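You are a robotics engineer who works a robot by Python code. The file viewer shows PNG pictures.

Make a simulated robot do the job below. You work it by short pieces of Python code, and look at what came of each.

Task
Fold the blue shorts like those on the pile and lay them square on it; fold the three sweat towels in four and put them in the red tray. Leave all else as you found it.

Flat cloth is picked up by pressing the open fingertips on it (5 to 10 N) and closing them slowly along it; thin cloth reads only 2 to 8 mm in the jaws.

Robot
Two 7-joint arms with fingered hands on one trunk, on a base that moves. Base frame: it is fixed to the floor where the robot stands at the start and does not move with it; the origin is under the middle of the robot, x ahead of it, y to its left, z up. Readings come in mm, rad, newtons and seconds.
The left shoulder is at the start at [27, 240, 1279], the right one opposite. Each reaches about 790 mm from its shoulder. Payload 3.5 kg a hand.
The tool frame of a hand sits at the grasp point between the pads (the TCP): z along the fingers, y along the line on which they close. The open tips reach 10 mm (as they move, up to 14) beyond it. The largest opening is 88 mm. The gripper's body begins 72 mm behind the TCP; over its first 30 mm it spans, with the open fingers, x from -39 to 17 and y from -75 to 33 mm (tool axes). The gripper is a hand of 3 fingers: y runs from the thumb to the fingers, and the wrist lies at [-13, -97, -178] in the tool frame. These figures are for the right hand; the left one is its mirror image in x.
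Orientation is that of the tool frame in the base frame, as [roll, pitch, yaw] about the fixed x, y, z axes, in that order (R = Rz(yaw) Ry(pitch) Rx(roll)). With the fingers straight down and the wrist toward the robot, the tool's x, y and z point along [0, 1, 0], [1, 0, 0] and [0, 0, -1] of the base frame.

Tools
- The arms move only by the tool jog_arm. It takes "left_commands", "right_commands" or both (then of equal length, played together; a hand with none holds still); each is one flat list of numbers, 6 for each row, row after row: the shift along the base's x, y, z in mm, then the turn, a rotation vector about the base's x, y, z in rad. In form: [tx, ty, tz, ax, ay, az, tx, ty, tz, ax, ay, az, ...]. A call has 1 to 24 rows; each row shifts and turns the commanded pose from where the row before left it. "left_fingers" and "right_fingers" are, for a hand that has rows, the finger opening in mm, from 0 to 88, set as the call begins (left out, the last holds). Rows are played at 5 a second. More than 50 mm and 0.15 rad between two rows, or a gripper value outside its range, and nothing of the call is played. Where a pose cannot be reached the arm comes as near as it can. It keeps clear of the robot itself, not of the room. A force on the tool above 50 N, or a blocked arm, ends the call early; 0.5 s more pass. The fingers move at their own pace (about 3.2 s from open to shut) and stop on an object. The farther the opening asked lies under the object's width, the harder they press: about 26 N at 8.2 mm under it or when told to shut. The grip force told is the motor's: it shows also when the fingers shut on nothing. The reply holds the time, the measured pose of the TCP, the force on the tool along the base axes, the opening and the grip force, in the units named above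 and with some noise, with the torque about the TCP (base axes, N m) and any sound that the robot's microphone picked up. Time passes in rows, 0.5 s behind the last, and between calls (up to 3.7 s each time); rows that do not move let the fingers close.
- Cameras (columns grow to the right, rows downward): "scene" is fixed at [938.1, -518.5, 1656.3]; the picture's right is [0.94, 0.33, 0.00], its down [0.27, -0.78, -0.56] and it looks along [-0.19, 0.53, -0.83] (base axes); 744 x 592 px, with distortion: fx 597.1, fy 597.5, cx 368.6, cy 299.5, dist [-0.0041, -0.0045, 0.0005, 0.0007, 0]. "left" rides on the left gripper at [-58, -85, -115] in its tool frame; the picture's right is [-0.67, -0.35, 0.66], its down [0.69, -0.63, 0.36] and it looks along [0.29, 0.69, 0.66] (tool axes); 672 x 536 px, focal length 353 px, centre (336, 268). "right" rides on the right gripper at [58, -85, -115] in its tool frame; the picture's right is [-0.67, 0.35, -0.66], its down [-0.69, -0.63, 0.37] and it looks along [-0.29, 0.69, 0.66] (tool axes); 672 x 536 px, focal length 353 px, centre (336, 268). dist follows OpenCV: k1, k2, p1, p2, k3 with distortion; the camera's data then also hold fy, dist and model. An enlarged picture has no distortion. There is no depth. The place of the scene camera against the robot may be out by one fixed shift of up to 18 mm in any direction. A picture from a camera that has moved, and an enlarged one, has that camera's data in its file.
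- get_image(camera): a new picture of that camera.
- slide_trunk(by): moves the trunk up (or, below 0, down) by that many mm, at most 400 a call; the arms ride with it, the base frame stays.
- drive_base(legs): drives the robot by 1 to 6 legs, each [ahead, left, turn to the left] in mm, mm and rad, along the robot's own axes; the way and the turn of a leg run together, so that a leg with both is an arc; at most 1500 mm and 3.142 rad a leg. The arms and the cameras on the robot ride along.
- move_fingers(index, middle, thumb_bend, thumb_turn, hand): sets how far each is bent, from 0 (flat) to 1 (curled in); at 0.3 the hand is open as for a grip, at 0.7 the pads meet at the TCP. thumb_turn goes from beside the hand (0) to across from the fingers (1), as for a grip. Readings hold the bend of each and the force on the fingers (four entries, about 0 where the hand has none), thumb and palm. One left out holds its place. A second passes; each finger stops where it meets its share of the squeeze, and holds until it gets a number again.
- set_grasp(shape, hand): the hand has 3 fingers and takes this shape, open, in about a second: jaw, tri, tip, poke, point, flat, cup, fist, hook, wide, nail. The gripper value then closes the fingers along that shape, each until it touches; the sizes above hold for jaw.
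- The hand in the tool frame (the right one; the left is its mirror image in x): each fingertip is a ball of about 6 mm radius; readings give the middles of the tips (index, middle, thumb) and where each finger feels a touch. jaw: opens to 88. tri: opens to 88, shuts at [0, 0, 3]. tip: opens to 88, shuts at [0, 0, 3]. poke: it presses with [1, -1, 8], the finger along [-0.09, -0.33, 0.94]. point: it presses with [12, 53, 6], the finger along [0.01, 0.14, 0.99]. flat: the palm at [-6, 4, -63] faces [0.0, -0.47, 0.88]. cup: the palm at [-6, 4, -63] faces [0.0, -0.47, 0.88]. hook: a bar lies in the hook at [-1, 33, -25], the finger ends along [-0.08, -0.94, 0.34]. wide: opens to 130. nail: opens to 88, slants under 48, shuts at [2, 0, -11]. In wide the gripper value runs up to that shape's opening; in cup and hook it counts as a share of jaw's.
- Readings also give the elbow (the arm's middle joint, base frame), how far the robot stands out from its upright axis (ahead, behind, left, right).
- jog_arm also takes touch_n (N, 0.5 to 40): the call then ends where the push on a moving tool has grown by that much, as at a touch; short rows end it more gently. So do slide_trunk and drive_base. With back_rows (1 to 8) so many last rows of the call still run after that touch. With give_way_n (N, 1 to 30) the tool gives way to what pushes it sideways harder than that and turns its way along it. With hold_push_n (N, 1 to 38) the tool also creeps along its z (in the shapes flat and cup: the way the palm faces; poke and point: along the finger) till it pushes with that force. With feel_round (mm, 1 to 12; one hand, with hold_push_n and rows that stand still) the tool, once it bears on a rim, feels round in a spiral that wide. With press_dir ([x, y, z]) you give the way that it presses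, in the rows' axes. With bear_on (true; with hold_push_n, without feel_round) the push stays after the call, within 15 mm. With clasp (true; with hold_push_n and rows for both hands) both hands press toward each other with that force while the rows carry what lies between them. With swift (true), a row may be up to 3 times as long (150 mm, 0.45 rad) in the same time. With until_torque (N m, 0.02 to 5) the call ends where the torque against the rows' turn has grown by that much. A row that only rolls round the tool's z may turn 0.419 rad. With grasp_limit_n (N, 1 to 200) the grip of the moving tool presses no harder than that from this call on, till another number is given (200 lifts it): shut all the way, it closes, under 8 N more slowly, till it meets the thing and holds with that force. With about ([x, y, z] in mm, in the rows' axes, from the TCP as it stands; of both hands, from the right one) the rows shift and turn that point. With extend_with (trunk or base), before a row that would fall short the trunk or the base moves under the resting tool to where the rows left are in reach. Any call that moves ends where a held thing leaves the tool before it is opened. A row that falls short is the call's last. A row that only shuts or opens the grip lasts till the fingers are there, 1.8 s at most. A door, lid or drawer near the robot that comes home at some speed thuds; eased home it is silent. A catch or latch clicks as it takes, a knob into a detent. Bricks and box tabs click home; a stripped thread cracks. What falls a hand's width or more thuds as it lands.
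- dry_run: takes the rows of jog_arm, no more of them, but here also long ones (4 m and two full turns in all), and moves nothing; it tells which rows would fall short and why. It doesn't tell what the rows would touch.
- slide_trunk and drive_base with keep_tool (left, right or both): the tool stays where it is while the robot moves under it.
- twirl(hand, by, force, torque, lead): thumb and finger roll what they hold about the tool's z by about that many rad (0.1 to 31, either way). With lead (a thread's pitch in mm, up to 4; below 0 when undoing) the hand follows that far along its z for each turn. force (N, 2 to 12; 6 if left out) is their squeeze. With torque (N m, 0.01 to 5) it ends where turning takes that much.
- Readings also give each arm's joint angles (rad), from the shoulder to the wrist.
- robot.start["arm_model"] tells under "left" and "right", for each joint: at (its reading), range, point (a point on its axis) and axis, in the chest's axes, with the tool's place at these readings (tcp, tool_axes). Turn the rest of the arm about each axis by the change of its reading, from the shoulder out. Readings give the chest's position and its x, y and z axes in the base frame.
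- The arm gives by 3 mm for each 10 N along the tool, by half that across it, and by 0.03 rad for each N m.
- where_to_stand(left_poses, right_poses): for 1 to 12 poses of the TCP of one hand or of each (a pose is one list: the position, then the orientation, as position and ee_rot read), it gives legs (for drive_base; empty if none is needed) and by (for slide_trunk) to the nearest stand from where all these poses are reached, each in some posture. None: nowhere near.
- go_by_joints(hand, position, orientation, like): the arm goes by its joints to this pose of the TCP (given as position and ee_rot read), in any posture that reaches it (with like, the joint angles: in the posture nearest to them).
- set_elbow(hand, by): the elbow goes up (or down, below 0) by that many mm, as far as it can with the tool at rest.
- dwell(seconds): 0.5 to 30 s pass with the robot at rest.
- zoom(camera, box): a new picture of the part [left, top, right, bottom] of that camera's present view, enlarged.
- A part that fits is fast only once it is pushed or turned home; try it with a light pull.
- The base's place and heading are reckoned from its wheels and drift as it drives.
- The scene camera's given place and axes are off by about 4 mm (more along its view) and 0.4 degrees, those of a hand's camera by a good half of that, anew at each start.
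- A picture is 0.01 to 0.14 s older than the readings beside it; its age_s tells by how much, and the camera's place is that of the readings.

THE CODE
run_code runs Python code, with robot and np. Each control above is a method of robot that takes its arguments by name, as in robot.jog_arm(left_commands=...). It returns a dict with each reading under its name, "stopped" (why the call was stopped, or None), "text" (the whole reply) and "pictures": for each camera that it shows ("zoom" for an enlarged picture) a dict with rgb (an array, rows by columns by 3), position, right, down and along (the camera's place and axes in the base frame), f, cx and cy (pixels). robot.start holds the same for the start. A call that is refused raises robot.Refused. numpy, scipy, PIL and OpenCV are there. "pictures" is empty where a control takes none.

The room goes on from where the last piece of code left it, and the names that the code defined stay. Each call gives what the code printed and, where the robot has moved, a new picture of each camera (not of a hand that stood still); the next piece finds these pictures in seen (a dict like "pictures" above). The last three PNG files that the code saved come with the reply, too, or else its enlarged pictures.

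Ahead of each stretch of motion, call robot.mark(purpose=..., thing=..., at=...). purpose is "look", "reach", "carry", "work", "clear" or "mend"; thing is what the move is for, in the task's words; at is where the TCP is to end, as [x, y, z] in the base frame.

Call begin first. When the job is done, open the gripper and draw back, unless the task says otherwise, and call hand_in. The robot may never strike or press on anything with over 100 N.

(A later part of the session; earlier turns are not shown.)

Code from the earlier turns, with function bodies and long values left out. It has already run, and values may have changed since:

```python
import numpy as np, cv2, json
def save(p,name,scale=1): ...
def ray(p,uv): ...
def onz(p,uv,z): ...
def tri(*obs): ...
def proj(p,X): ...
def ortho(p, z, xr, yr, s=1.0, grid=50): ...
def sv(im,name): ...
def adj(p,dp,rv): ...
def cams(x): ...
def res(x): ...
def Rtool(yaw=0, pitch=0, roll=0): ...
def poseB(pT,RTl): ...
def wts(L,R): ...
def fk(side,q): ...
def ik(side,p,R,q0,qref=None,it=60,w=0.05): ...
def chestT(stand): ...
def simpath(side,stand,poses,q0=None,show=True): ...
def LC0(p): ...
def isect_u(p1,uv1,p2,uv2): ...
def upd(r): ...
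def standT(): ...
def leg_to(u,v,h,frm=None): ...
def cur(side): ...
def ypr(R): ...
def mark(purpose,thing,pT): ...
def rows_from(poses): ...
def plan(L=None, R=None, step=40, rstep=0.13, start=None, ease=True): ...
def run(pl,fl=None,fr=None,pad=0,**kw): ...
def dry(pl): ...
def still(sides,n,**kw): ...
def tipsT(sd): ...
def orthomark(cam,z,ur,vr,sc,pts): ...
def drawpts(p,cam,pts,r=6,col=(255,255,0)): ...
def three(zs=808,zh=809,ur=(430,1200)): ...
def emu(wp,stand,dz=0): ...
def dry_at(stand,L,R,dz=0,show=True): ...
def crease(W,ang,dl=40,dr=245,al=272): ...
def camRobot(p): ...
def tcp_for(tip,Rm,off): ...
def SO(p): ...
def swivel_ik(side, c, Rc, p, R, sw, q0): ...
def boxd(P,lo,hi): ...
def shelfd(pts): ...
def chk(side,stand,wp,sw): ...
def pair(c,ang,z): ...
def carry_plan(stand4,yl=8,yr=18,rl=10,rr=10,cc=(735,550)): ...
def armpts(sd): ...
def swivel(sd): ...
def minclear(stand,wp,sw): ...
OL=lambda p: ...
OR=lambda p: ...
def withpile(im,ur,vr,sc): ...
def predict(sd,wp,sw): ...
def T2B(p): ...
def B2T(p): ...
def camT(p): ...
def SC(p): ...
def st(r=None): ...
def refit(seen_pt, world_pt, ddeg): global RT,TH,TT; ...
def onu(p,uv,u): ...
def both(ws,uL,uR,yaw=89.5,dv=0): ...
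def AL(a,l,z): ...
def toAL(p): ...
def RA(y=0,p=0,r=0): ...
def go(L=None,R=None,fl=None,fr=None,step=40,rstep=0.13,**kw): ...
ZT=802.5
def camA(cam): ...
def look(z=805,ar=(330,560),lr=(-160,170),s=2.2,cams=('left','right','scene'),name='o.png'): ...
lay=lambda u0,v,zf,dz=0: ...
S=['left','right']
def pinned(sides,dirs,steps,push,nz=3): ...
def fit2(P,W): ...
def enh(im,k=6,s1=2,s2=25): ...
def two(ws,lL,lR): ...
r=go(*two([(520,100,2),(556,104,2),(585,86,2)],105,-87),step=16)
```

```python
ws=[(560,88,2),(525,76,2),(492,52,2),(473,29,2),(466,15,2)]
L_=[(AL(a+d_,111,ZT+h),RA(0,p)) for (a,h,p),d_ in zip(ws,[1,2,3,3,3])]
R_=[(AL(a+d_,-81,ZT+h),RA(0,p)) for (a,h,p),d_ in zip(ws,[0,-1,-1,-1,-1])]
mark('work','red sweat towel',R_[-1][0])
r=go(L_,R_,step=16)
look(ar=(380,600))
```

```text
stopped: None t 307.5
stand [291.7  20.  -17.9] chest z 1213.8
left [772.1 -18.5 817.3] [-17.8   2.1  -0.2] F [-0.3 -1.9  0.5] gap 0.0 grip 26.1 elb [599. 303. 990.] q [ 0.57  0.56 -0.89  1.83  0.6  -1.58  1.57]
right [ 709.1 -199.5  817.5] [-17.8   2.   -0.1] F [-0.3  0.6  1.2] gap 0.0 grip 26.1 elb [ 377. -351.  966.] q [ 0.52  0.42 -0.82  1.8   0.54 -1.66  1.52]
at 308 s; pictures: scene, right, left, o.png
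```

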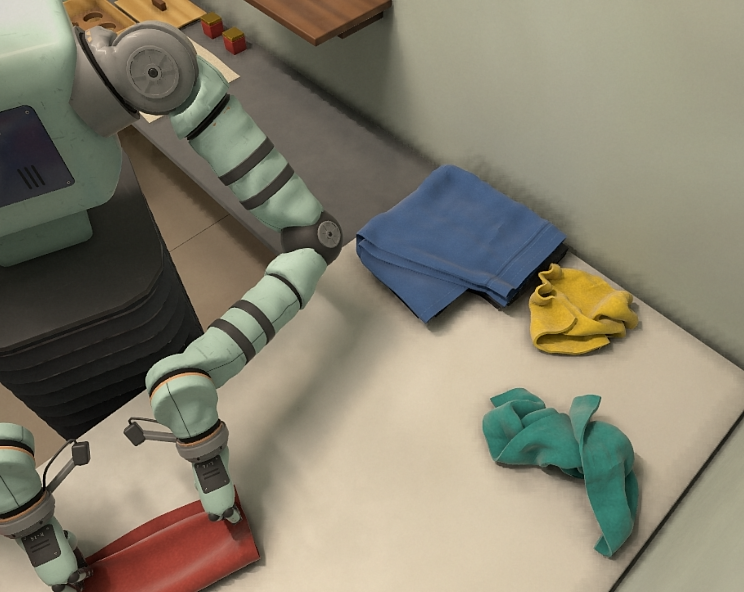

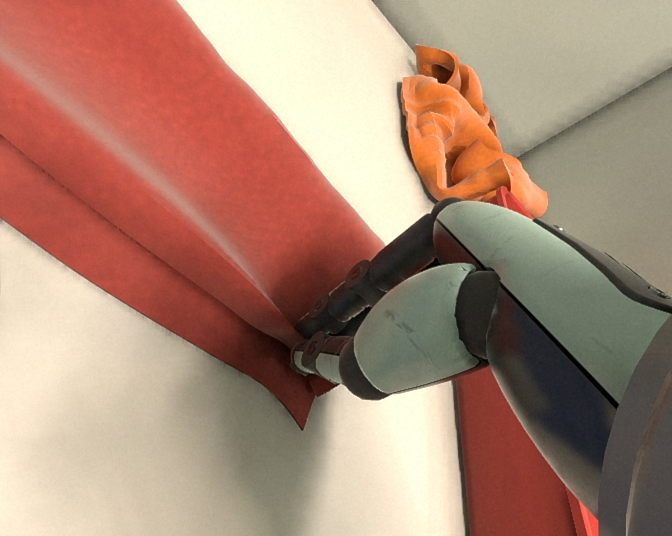

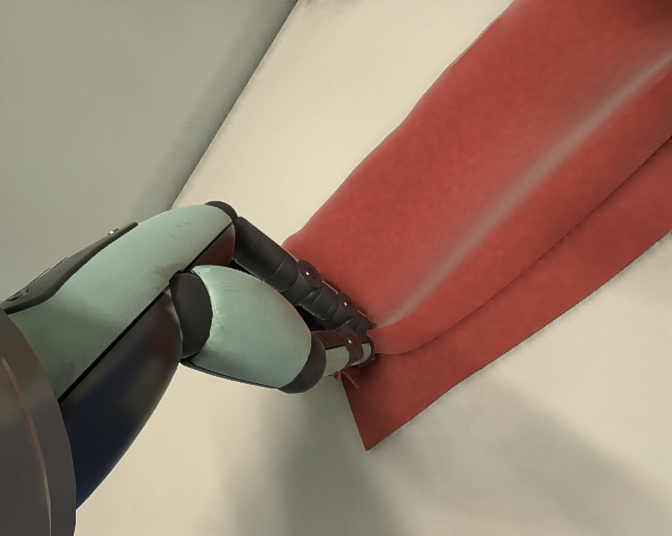

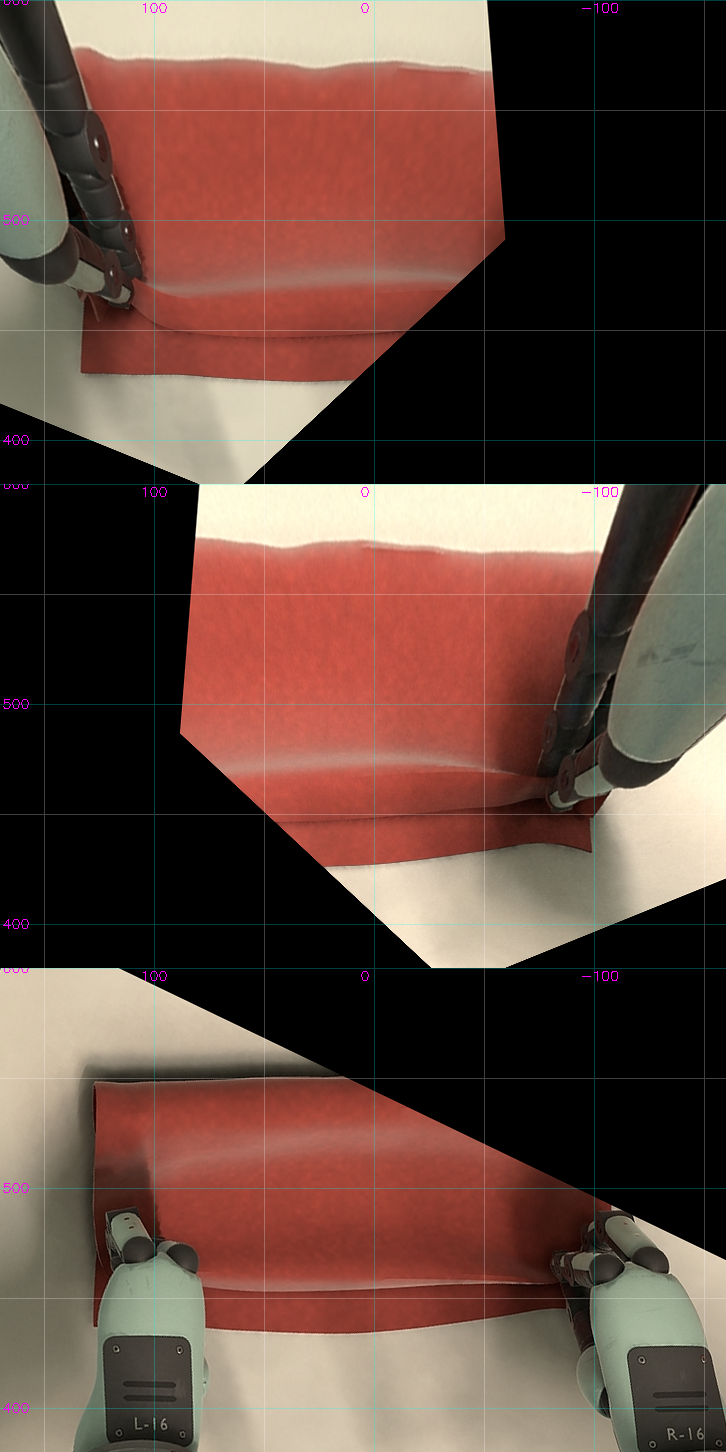

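```python
mark('clear','red sweat towel',AL(450,-81,ZT+13))
r=go([(AL(463,111,ZT+12.5),RA(0,1)),(AL(454,111,ZT+13),RA(0,0))],[(AL(459,-81,ZT+12.5),RA(0,1)),(AL(450,-81,ZT+13),RA(0,0))],fl=32,fr=32,step=3.5)
look(ar=(380,600),name='a.png')
```

```text
stopped: None t 309.0
stand [291.7  20.  -17.9] chest z 1213.4
left [757.5 -13.8 816.3] [-17.9   0.3   0. ] F [ 0.9 -0.5  0.5] gap 32.8 grip 0.1 elb [597. 308. 989.] q [ 0.56  0.57 -0.9   1.87  0.64 -1.63  1.6 ]
right [ 695.2 -195.5  815.9] [-17.8   0.3   0.1] F [ 0.1  0.8 -0.2] gap 31.6 grip 0.0 elb [ 369. -351.  962.] q [ 0.5   0.41 -0.82  1.83  0.56 -1.7   1.52]
at 309 s; pictures: scene, right, left, a.png
```

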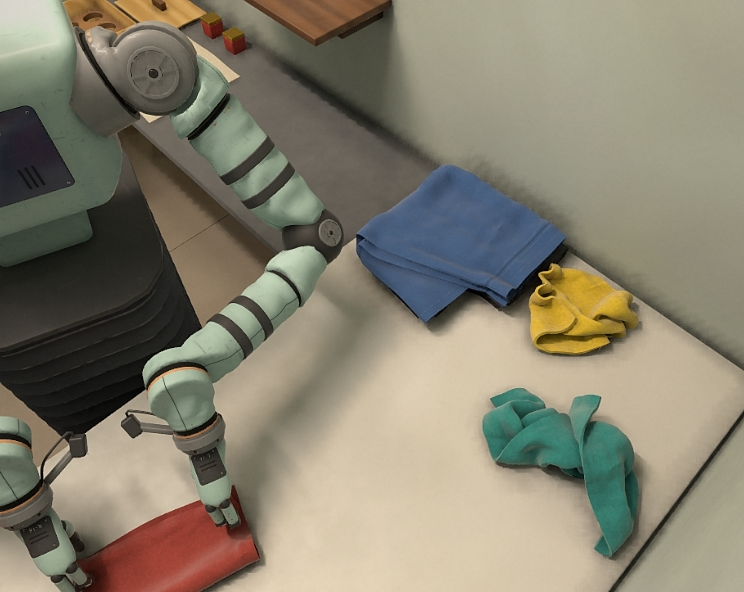

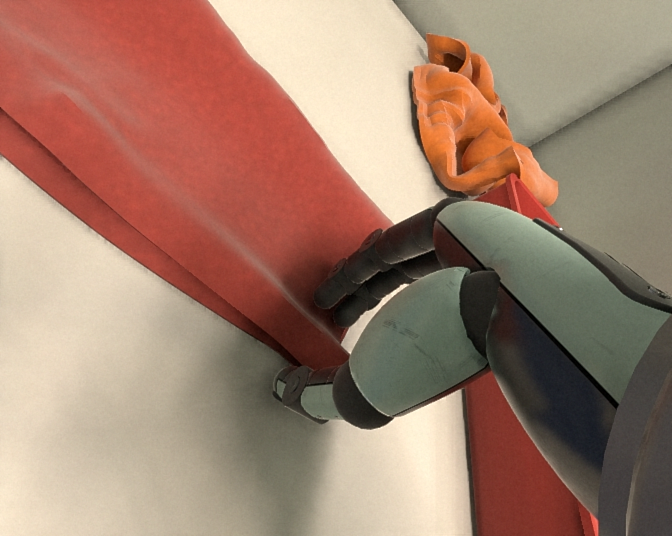

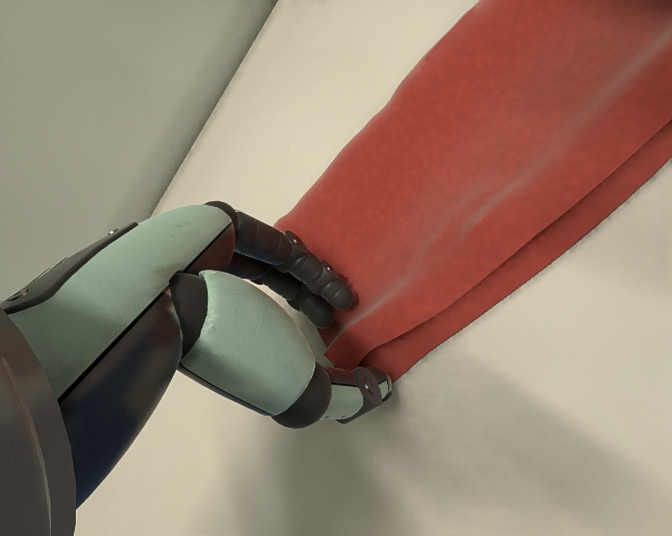

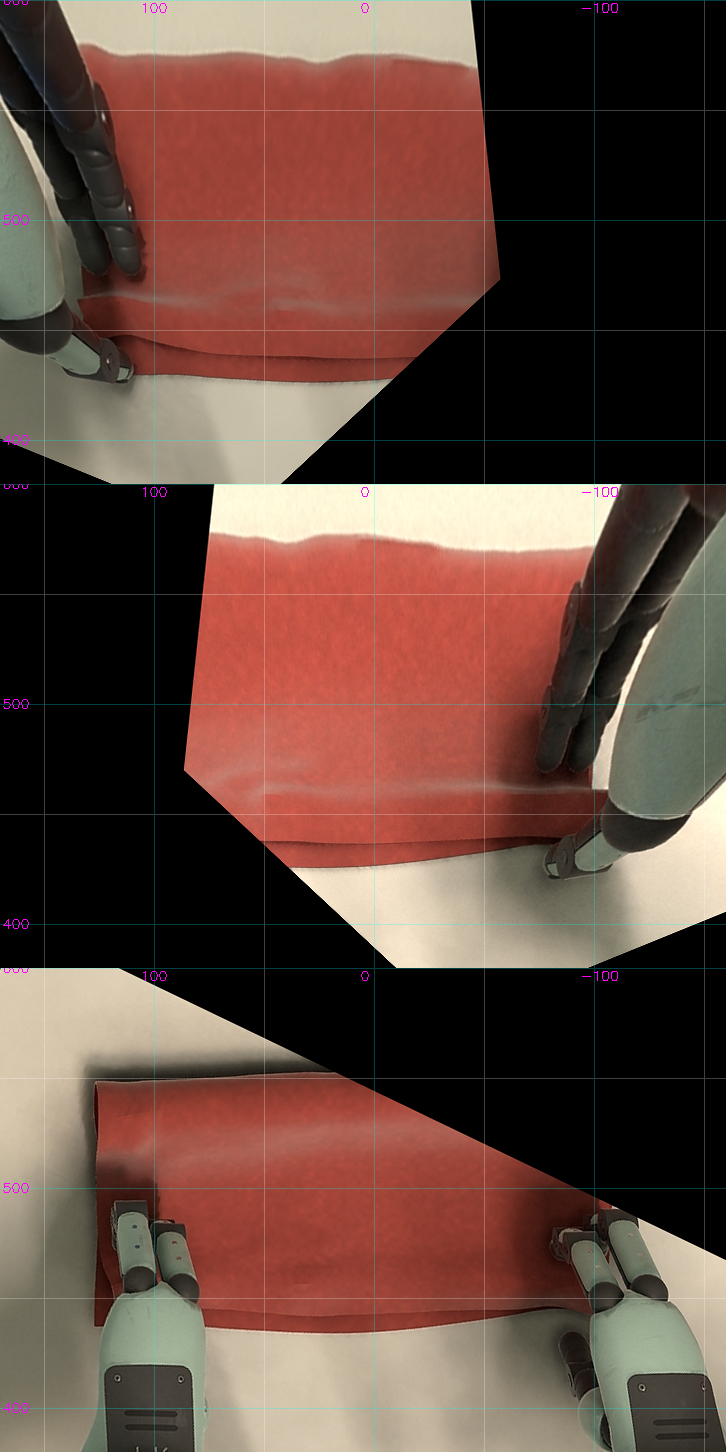

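```python
L_=[(AL(453,112,ZT+42),RA(0,0)),(AL(445,170,ZT+95),RA(0,0)),(AL(440,225,ZT+130),RA(0,0)),(AL(440,230,ZT+135),RA(0,0))]
R_=[(AL(451,-80,ZT+42),RA(0,0)),(AL(468,-36,ZT+66),RA(45,0)),(AL(488,13,ZT+50),RA(87,0)),(AL(490,16,ZT+36),RA(90,0))]
mark('reach','red sweat towel',R_[-1][0])
r=go(L_,R_,fl=54,fr=62,step=30)
look(ar=(380,600))
```

```text
stopped: None t 313.2
stand [291.7  20.  -17.9] chest z 1213.1
left [781.5 103.6 937.4] [-17.9  -0.5  -0.2] F [ 0.6  0.3 -1.3] gap 52.5 grip 0.2 elb [ 599.  412. 1062.] q [ 0.5   0.98 -0.55  2.22  1.11 -1.75  1.52]
right [ 762.5 -114.9  838.2] [72.1 -0.4 -0.2] F [-0.3  1.2  0.4] gap 61.8 grip 0.0 elb [ 487. -340. 1046.] q [ 0.96  0.37 -0.92  1.22  1.71 -1.25 -0.48]
at 313 s; pictures: scene, right, left, o.png
```

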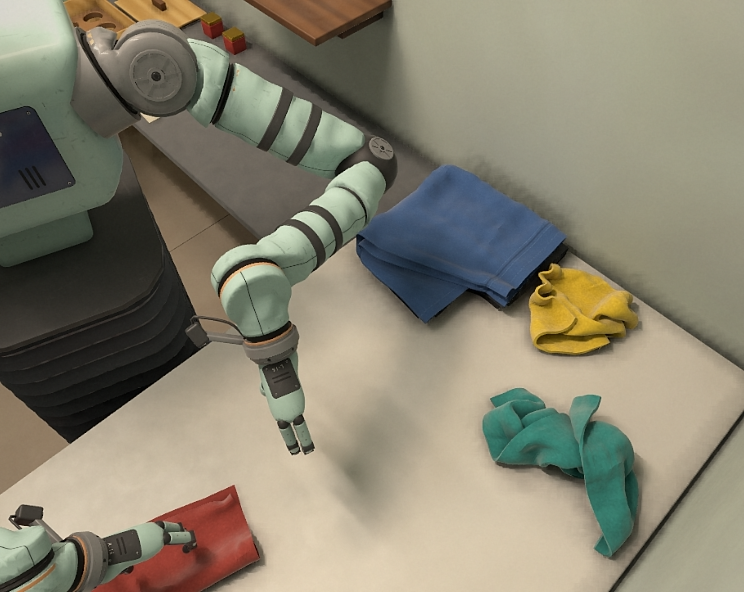

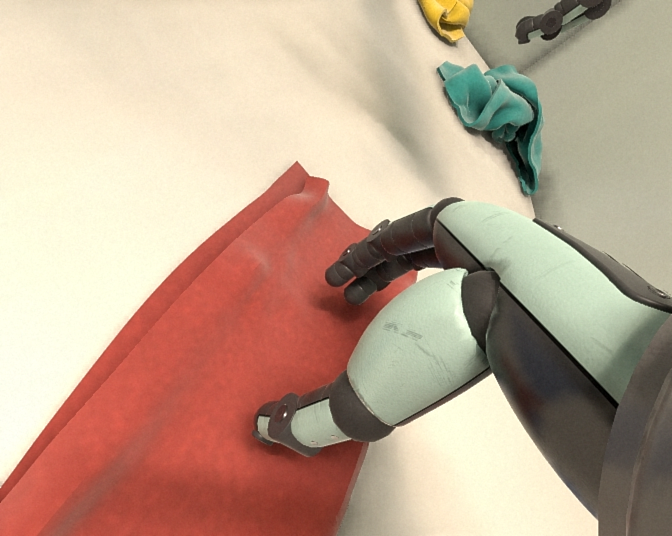

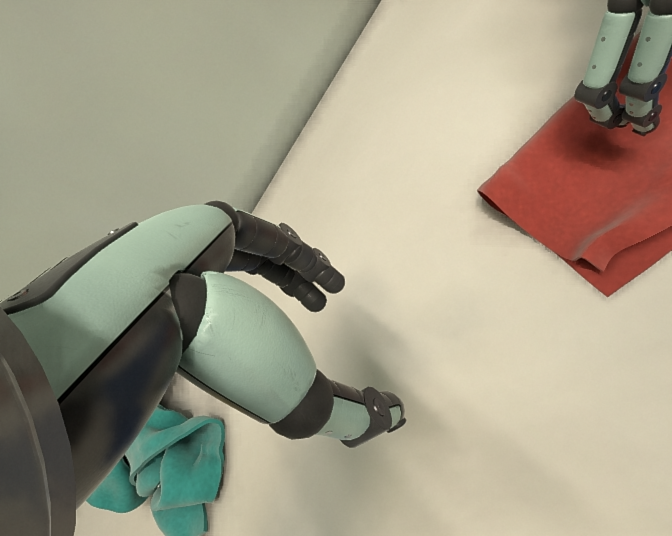

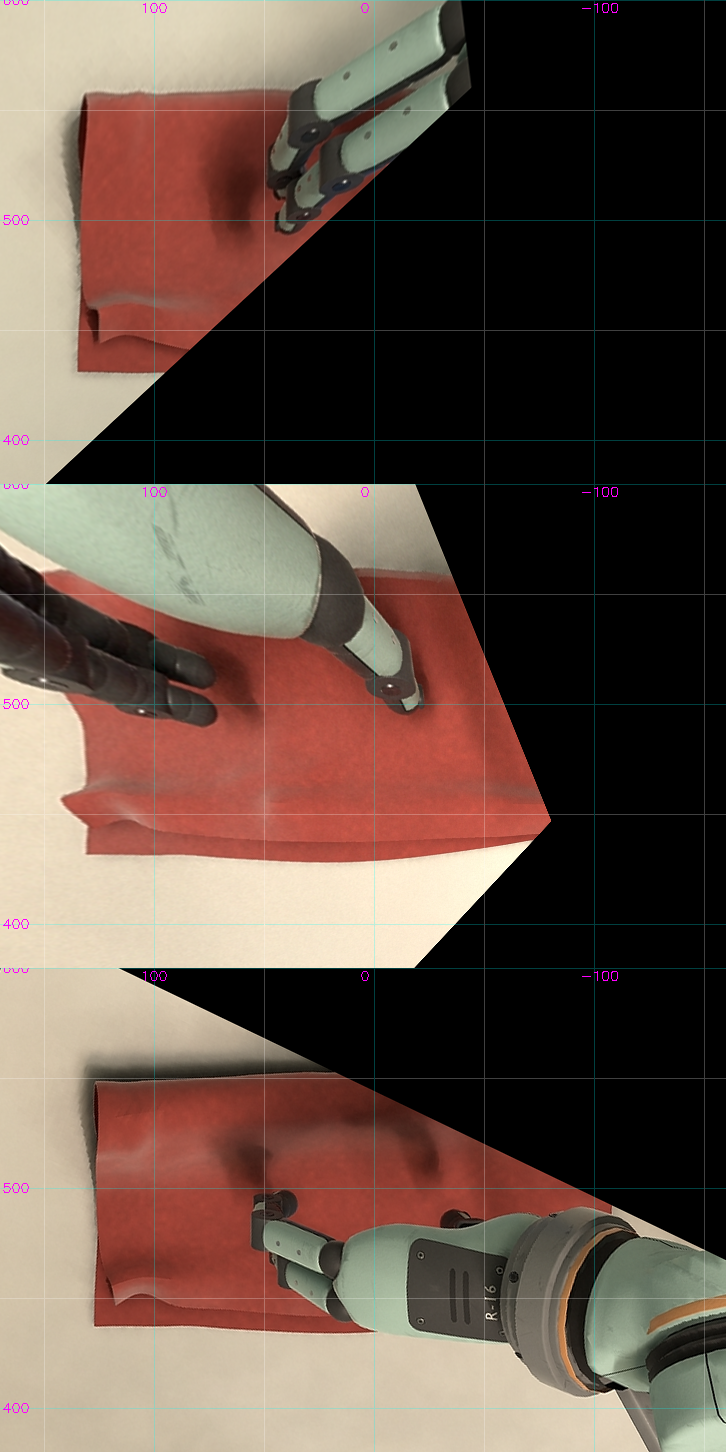

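```python
mark('work','red sweat towel',AL(488,16.5,ZT+10))
r=go(None,[(AL(488,16.5,ZT+14),RA(90,0))],step=10)
r=still(['right'],5,hold_push_n=8);st(r)
if not r['stopped']:
    r=still(['right'],12,hold_push_n=8,right_fingers=0);st(r)
look(ar=(380,600))
```

```text
stopped: None t 314.4
stand [291.7  20.  -17.9] chest z 1213.1
left [781.3 104.1 936.7] [-17.9  -0.5  -0.2] F [ 0.7 -0.  -1.5] gap 52.5 grip 0.0 elb [ 598.  412. 1061.] q [ 0.5   0.98 -0.55  2.22  1.11 -1.75  1.52]
right [ 761.3 -114.   816.5] [72.   0.3  0.1] F [-0.   0.1  0.9] gap 61.8 grip 0.0 elb [ 484. -333. 1037.] q [ 0.93  0.34 -0.92  1.16  1.7  -1.22 -0.56]
stopped: None t 315.5
stand [291.7  20.  -17.9] chest z 1213.2
left [780.8 104.2 936.8] [-17.9  -0.5  -0.2] F [ 0.7 -0.  -1.5] gap 52.5 grip 0.1 elb [ 598.  412. 1061.] q [ 0.5   0.98 -0.56  2.22  1.11 -1.75  1.52]
right [ 761.8 -113.7  811.3] [72.1  0.5 -0. ] F [-0.6  1.8  7.1] gap 61.5 grip 0.0 elb [ 483. -330. 1035.] q [ 0.92  0.33 -0.91  1.13  1.7  -1.21 -0.58]
stopped: None t 321.1
stand [291.7  20.  -17.9] chest z 1213.1
left [780.9 104.  937. ] [-17.9  -0.5  -0.2] F [ 0.6 -0.5 -0.6] gap 52.5 grip 0.1 elb [ 598.  412. 1061.] q [ 0.5   0.98 -0.55  2.22  1.11 -1.75  1.52]
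right [ 761.7 -113.8  812. ] [72.   0.2 -0. ] F [-0.1 -0.7  7.9] gap 0.0 grip 25.5 elb [ 484. -329. 1036.] q [ 0.93  0.33 -0.92  1.14  1.7  -1.21 -0.58]
at 321 s; pictures: scene, right, o.png
```

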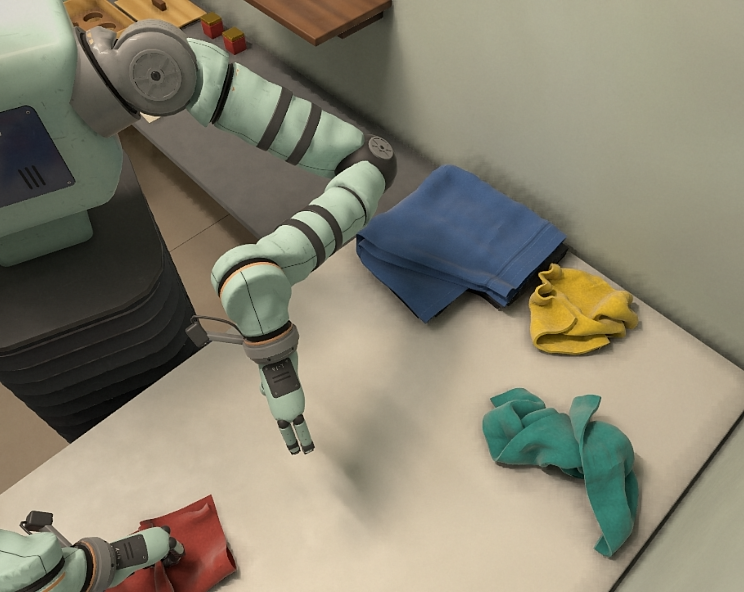

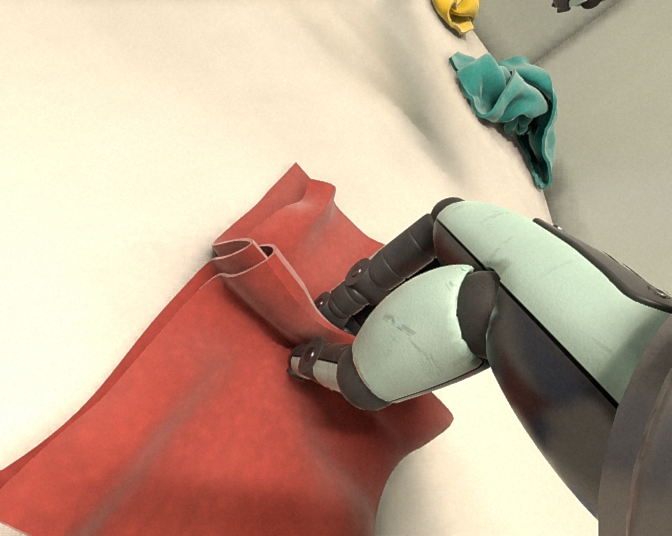

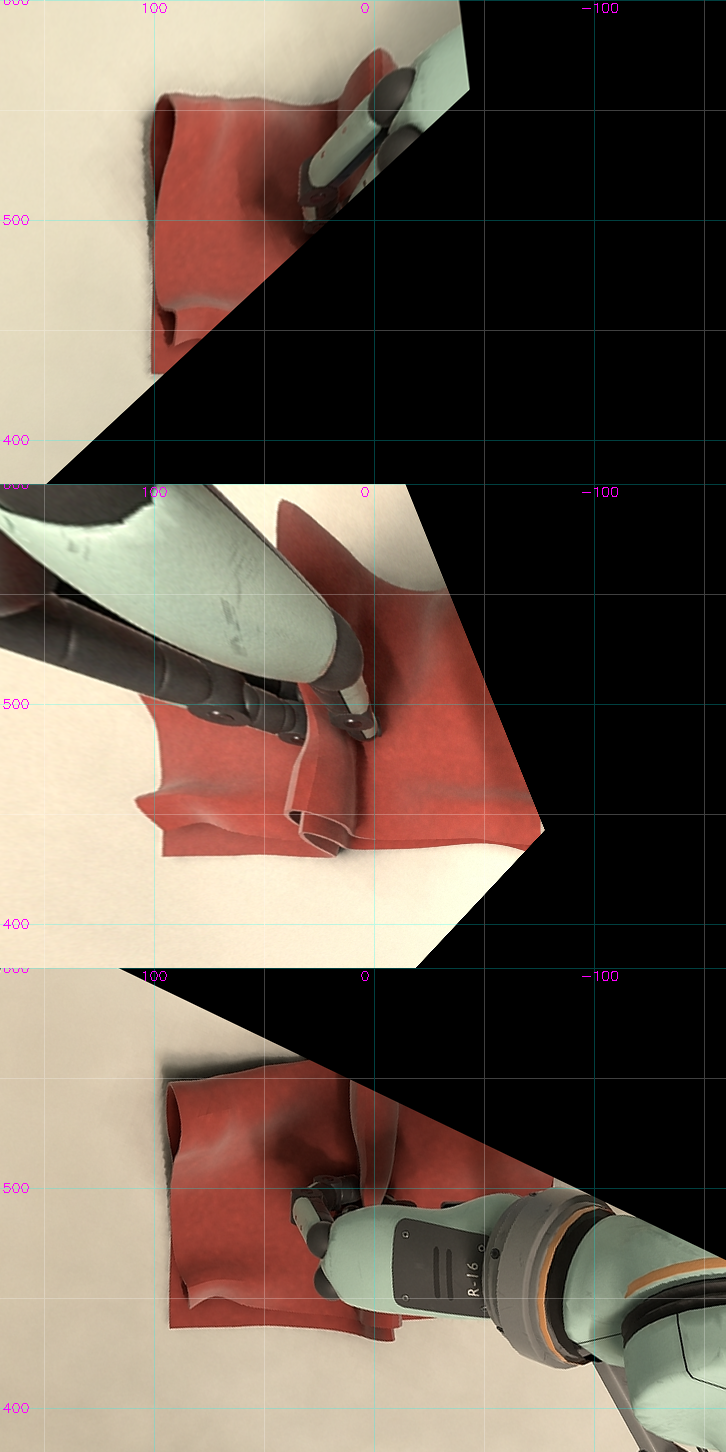

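```python
p0=cur('right')[0]
W1=[(p0+[0,0,55],RA(90,0)),(p0+[-5,-8,108],RA(72,0)),((725,-160,945),Rtool(20,2)),((680,-240,972),Rtool(2,4))]
mark('carry','red sweat towel',(487,-441,950))
r=go(None,W1,step=28,rstep=0.11)
print(swivel('right'))
W2=[((600,-345,986),Rtool(0,4)),((515,-428,978),Rtool(0,2)),((484,-441,950),Rtool(0,0))]
predict('right',W2,swivel('right')+10)
```

```text
stopped: None t 324.7
stand [291.7  20.  -17.9] chest z 1213.1
left [781.4 103.5 936.8] [-17.9  -0.5  -0.2] F [ 0.3 -0.7 -1.1] gap 52.5 grip 0.1 elb [ 598.  412. 1061.] q [ 0.5   0.98 -0.55  2.22  1.11 -1.75  1.52]
right [ 679.9 -240.8  969.2] [2.2 4.  0.1] F [ 0.2  1.6 -0.2] gap 0.0 grip 25.6 elb [ 383. -469. 1086.] q [ 0.78  0.91 -0.79  2.22  1.11 -1.61  1.39]
68.31393734512821
right [ 600 -345  986] e 0 sw 78 E [ 251. -515. 1134.] W [ 491. -358. 1157.] shelf 787
right [ 515 -428  978] e 0 sw 78 E [ 129. -488. 1139.] W [ 412. -441. 1152.] shelf 783
right [ 484 -441  950] e 0 sw 78 E [ 100. -470. 1129.] W [ 387. -454. 1128.] shelf 782
at 325 s; pictures: scene, right
```

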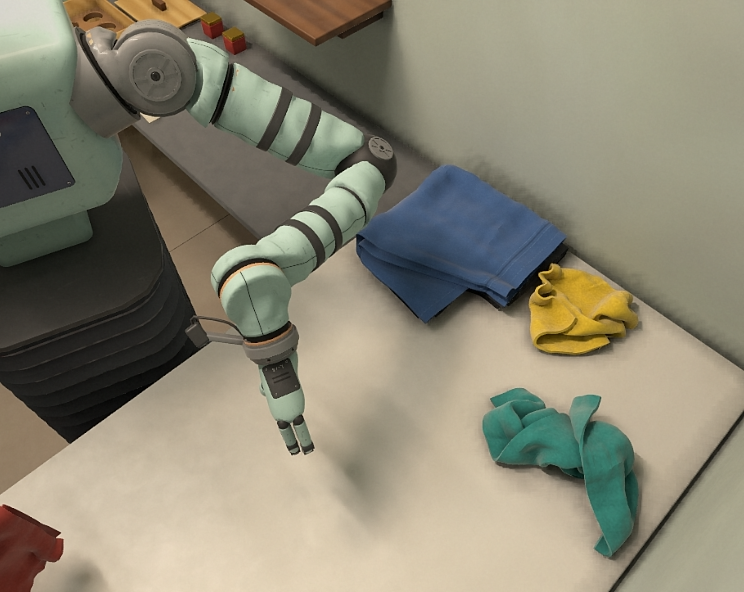

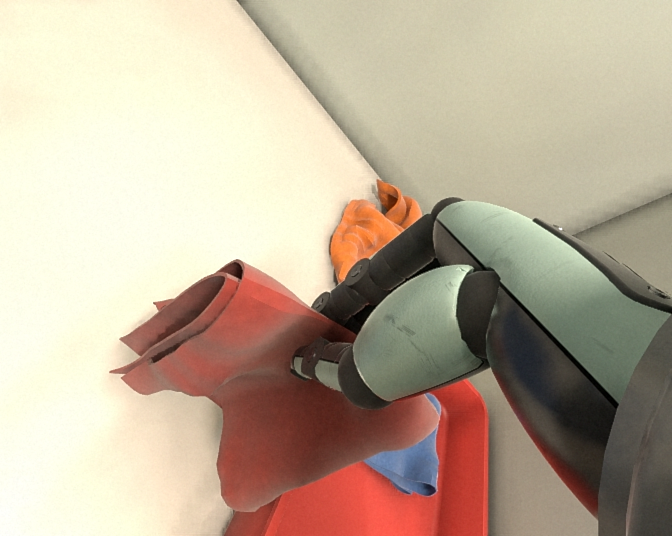

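```python
r=upd(robot.set_elbow(hand='right',by=-80));print(swivel('right'))
r=go(None,W2,step=32);print(swivel('right'))
pr=camT(robot.get_image(camera='right')['pictures']['right'])
sv(np.hstack([ortho(pr,862,(440,920),(-600,-260),1.6),ortho(pr,811,(440,920),(-600,-260),1.6)]),'a.png')
```

```text
46.336568414789355
stopped: None t 329.7
stand [291.7  20.  -17.9] chest z 1213.9
left [781. 103. 937.] [-17.9  -0.5  -0.2] F [ 0.1 -0.7 -1.6] gap 52.5 grip 0.1 elb [ 599.  411. 1062.] q [ 0.5   0.97 -0.56  2.21  1.1  -1.75  1.52]
right [ 483.9 -440.6  949.2] [ 0.1  0.1 -0.3] F [1.2 1.1 0.2] gap 0.0 grip 26.3 elb [ 109. -435. 1052.] q [-0.33  0.94  0.38  2.33  1.5  -1.47  0.45]
62.09904598141908
at 330 s; pictures: scene, right, a.png
```

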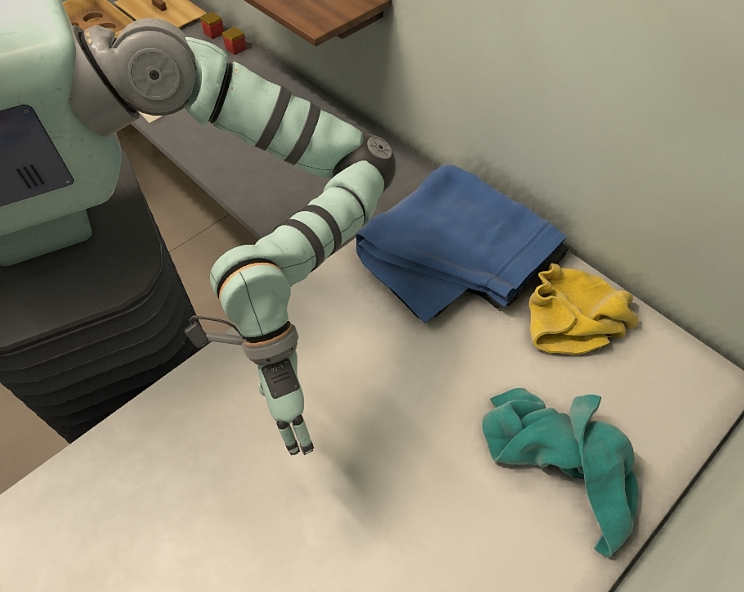

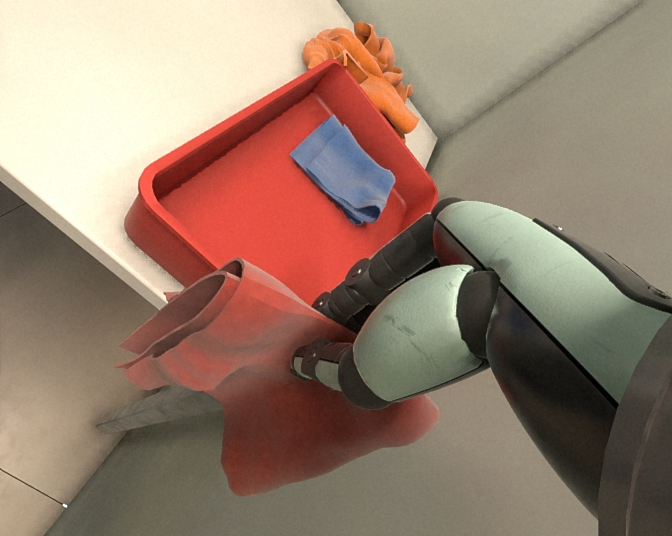

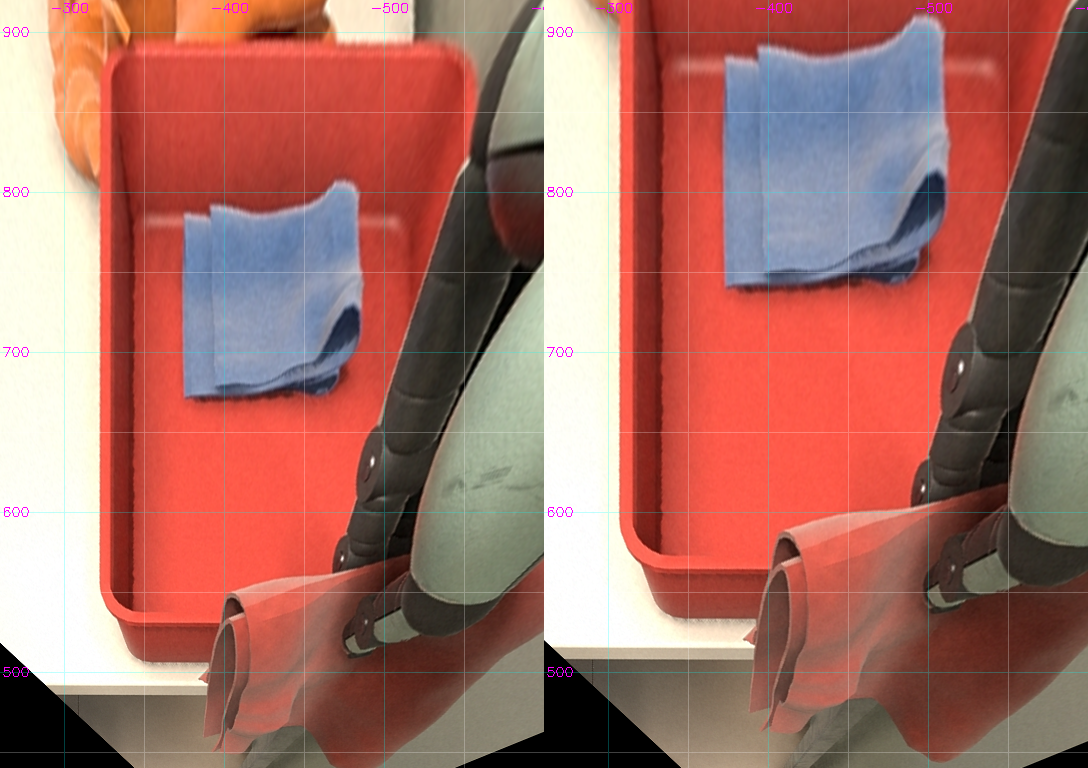

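```python
W3=[((u,-439,z),Rtool(0,p)) for u,z,p in [(470,925,0),(480,902,0),(510,892,0),(548,887,0),(588,866,0),(628,842,0),(680,832,0),(730,827,0)]]
mark('carry','red sweat towel',W3[-1][0])
r=go(None,W3,step=24);print(swivel('right'))
pr=camT(robot.get_image(camera='right')['pictures']['right'])
sv(ortho(pr,811,(600,900),(-580,-300),2.2),'a.png')
```

```text
stopped: None t 333.6
stand [291.7  20.  -17.9] chest z 1213.4
left [780.9 103.4 937. ] [-17.9  -0.5  -0.2] F [ 0.1 -1.1 -1. ] gap 52.5 grip 0.1 elb [ 598.  412. 1062.] q [ 0.5   0.98 -0.56  2.22  1.1  -1.75  1.52]
right [ 729.3 -438.7  827.9] [ 0.2 -0.4  0.3] F [-1.1  1.3  0.7] gap 0.0 grip 26.6 elb [ 350. -400.  986.] q [ 0.47  0.55 -0.15  1.42  1.05 -1.3   0.22]
37.748127702750615
at 334 s; pictures: scene, right, a.png
```

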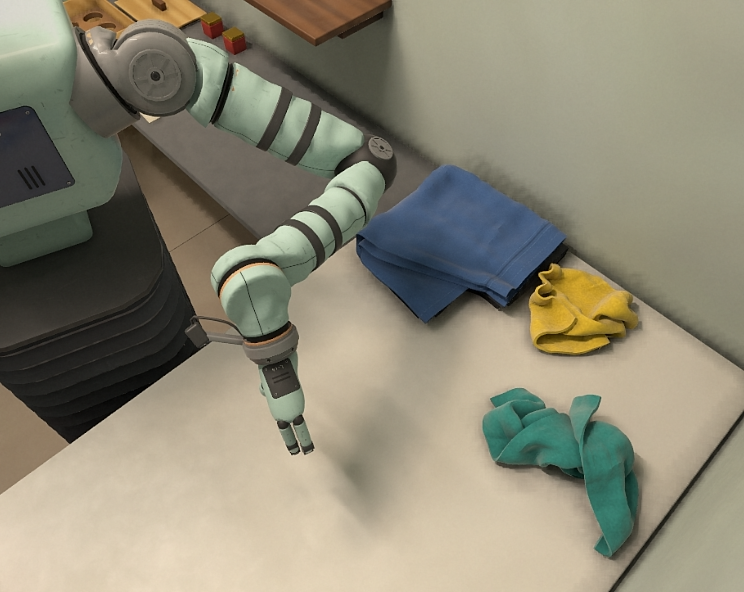

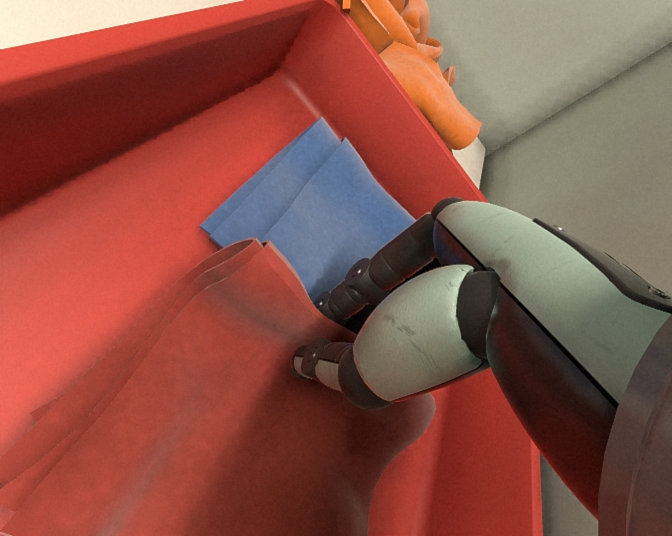

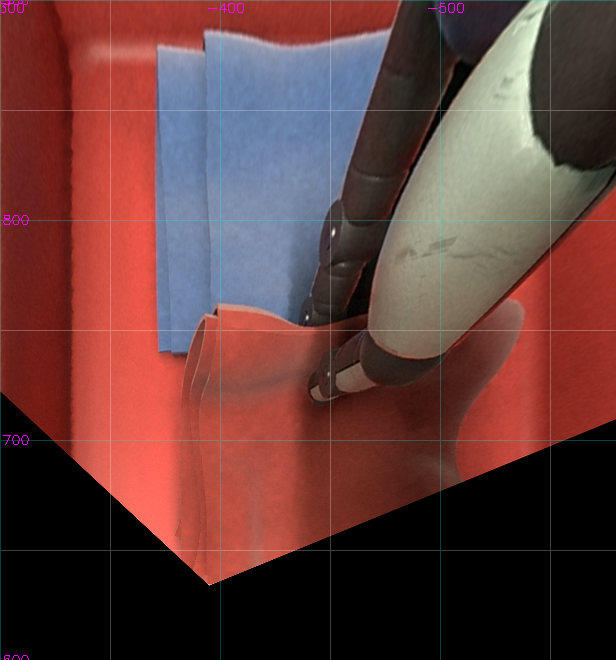

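```python
mark('clear','red sweat towel',(660,-420,940))
r=upd(robot.jog_arm(right_commands=[0,0,-2,0,0,0]+[0.]*6*3,right_fingers=32))
r=go(None,[((730,-439,865),Rtool(0,0)),((712,-435,905),Rtool(0,2)),((660,-420,940),Rtool(-3,3))],step=28)
pr=camT(robot.get_image(camera='right')['pictures']['right'])
sv(ortho(pr,813,(570,900),(-580,-300),2.4),'a.png')
```

```text
stopped: None t 336.7
stand [291.7  20.  -17.9] chest z 1213.7
left [781.3 103.2 936.8] [-17.9  -0.5  -0.2] F [ 0.5 -1.2  0. ] gap 52.5 grip 0.1 elb [ 598.  412. 1062.] q [ 0.5   0.97 -0.56  2.22  1.1  -1.75  1.52]
right [ 660.5 -419.9  940.3] [-2.9  3.1 -0.2] F [ 0.8  0.9 -0.1] gap 33.1 grip 0.1 elb [ 289. -431.  997.] q [ 0.31  0.71 -0.03  1.98  1.22 -1.64  0.63]
at 337 s; pictures: scene, right, a.png
```

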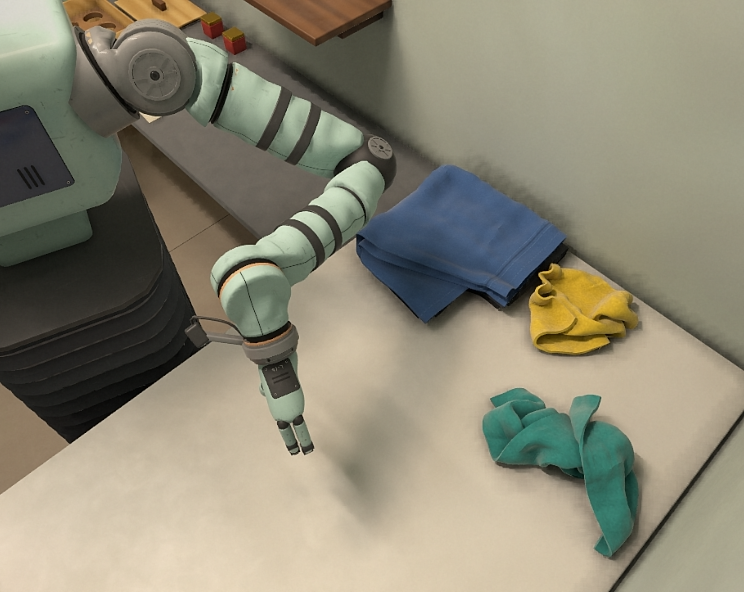

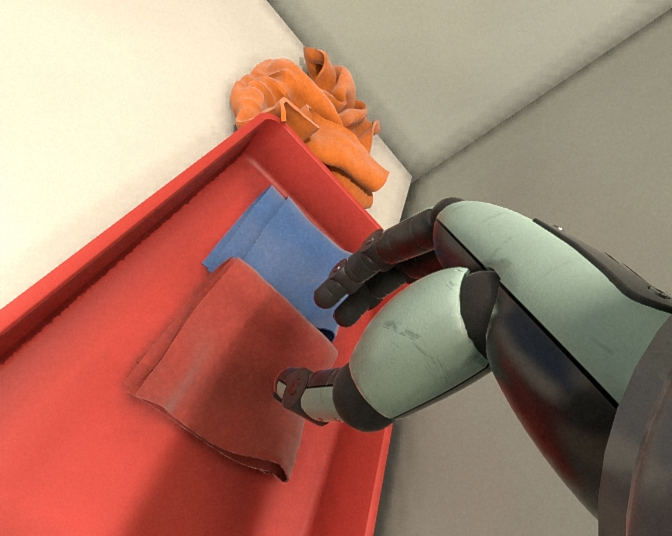

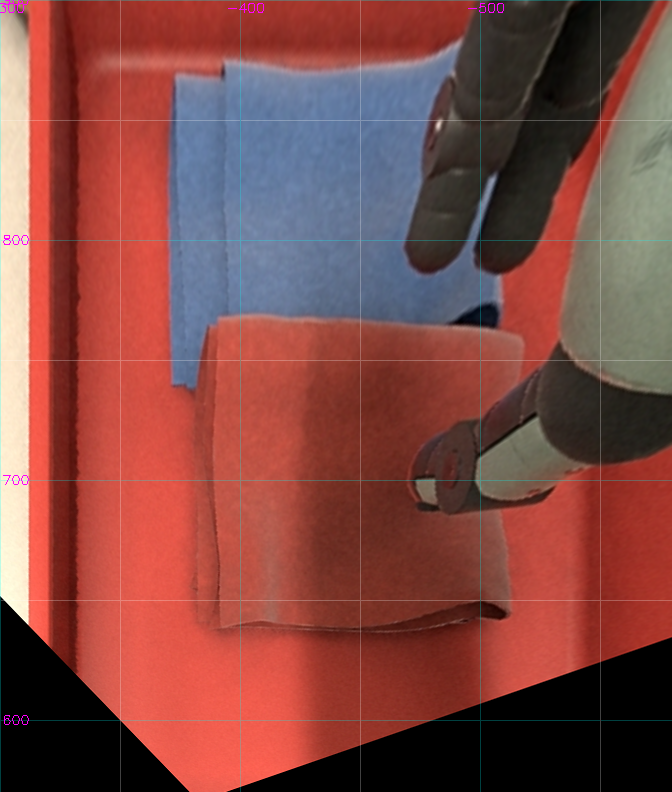

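```python
L_=[(AL(436,150,940),RA(0,0)),(AL(432,94,935),RA(0,0))]
R_=[((664,-310,948),Rtool(-10,2)),(AL(432,-94,935),RA(0,0))]
mark('reach','beige sweat towel',(-72,380,935))
r=go(L_,R_,fl=42,fr=42,step=45)
mid=(65,-25,36)
legs=[leg_to(*mid),leg_to(-165,-55,90,frm=mid)];print(legs)
r=upd(robot.drive_base(legs=legs));st(r)
```

```text
stopped: None t 339.1
stand [291.7  20.  -17.9] chest z 1213.3
left [731.6 -22.4 935.6] [-17.9   0.1   0.1] F [ 1.2 -0.6 -1. ] gap 41.5 grip 0.0 elb [ 633.  291. 1018.] q [ 0.71  0.58 -0.8   2.16  1.08 -2.17  1.88]
right [ 674.  -203.1  934.4] [-18.1   0.3  -0.1] F [-0.2  0.9  0.9] gap 41.5 grip 0.0 elb [ 376. -306.  946.] q [ 0.46  0.24 -0.51  2.14  0.83 -2.29  1.5 ]
[[-239.66606216445717, -9.136055589075045, 0.9405757456744782], [-136.130698905637, 198.58026779422894, 0.9424777960769379]]
stopped: None t 344.5
stand [-158.4  -50.4   87.5] chest z 1213.3
left [-235.   380.   935.2] [87.5  0.1  0.1] F [ 0.4  0.1 -0.1] gap 41.5 grip 0.1 elb [-511.  201. 1018.] q [ 0.71  0.58 -0.8   2.16  1.08 -2.17  1.88]
right [-45.  372.5 934. ] [87.4  0.   0.1] F [-1.2 -1.6  0.9] gap 41.5 grip 0.1 elb [132. 111. 946.] q [ 0.46  0.23 -0.51  2.14  0.84 -2.29  1.5 ]
at 344 s; pictures: scene, right, left
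```

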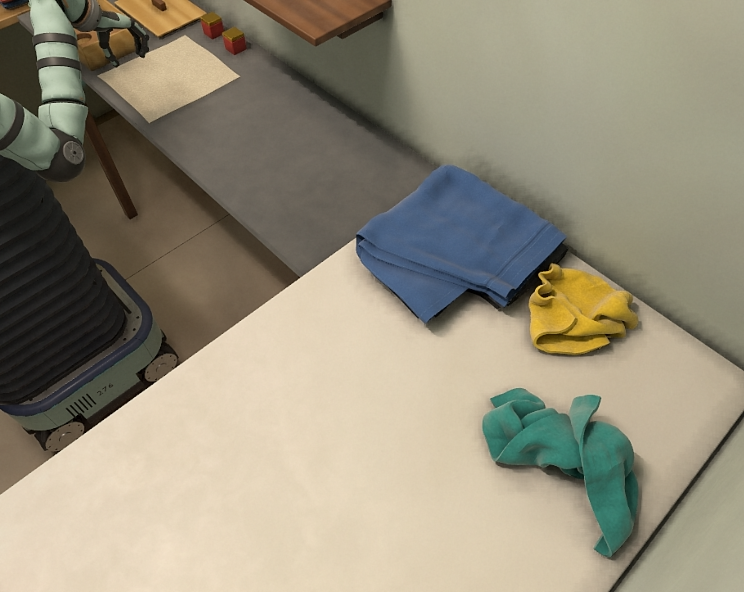

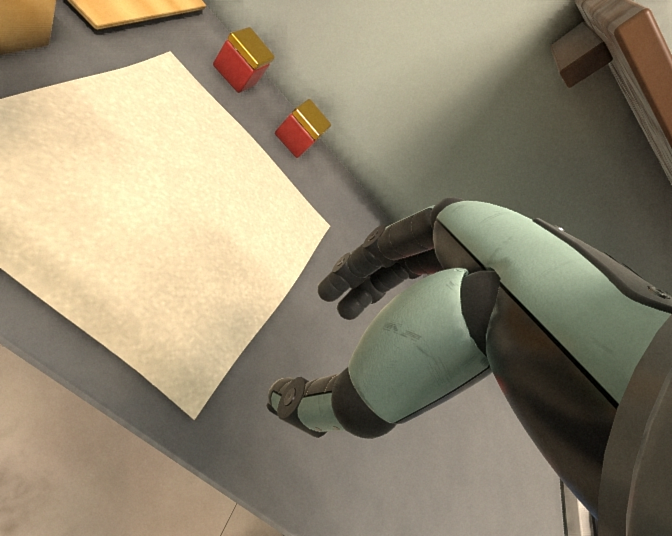

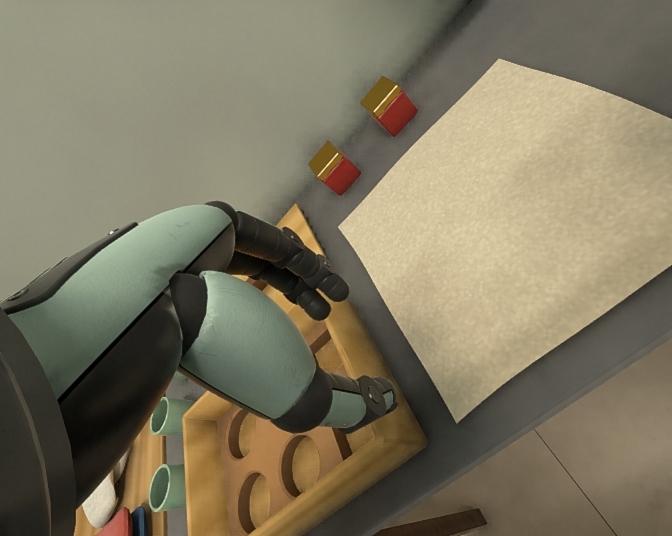

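```python
pr=camT(seen['right']);pl_=camT(seen['left'])
fl_=tri((pr,(170,52)),(pl_,(338,228)));fr_=tri((pr,(330,226)),(pl_,(499,59)));print(fl_,fr_)
P=[onz(pl_,(338,228),782),onz(pr,(330,226),782),onz(pl_,(457,423),782),onz(pr,(195,420),782)];print(np.round(P,1))
f=fit2(P,[(-285.5,607),(-45,604),(-286,357),(-50.5,356)]);refit(*f);st()
pr=camT(seen['right']);pl_=camT(seen['left']);ps=SC(seen['scene'])
print(np.round([onz(pl_,(338,228),782),onz(pr,(330,226),782),onz(pl_,(457,423),782),onz(pr,(195,420),782)],1))
print('box foot',onz(pl_,(427,444),781))
sv(np.hstack([ortho(pl_,782,(-480,-20),(300,650),1.5),ortho(pr,782,(-480,-20),(300,650),1.5)]),'a.png')
z=robot.zoom(camera='left',box=[260,280,500,520])['pictures']['zoom'];save(z,'b.png',1.3)
z=robot.zoom(camera='scene',box=[40,0,180,110])['pictures']['zoom'];save(z,'c.png',1.2)
```

```text
(array([-255.9,  632.8,  776.3]), [0.0, 0.0]) (array([ -7.4, 620.5, 773.9]), [0.2, 0.2])
[[-254.3  625.8  782. ]
 [ -10.4  610.4  782. ]
 [-269.2  373.3  782. ]
 [ -26.8  356.5  782. ]]
ddeg -3.06 res [[-2.3, 2.1], [1.6, 2.6], [-3.3, -0.7], [4.0, -3.9]]
stand [-156.   -61.1   90.5] chest z 1213.3
left [-255.5  364.6  935.2] [90.5  0.1  0.1] F [ 0.4  0.1 -0.1] gap 41.5 grip 0.1 elb [-522.  171. 1018.] q [ 0.71  0.58 -0.8   2.16  1.08 -2.17  1.88]
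right [-65.3 367.3 934. ] [90.4  0.   0.1] F [-1.1 -1.7  0.9] gap 41.5 grip 0.1 elb [125. 116. 946.] q [ 0.46  0.23 -0.51  2.14  0.84 -2.29  1.5 ]
[[-287.9  609.   782. ]
 [ -43.5  606.7  782. ]
 [-289.3  356.1  782. ]
 [ -46.3  352.3  782. ]]
box foot [-318.71893458  356.6362478   781.        ]
at 344 s; pictures: a.png, b.png, c.png
```

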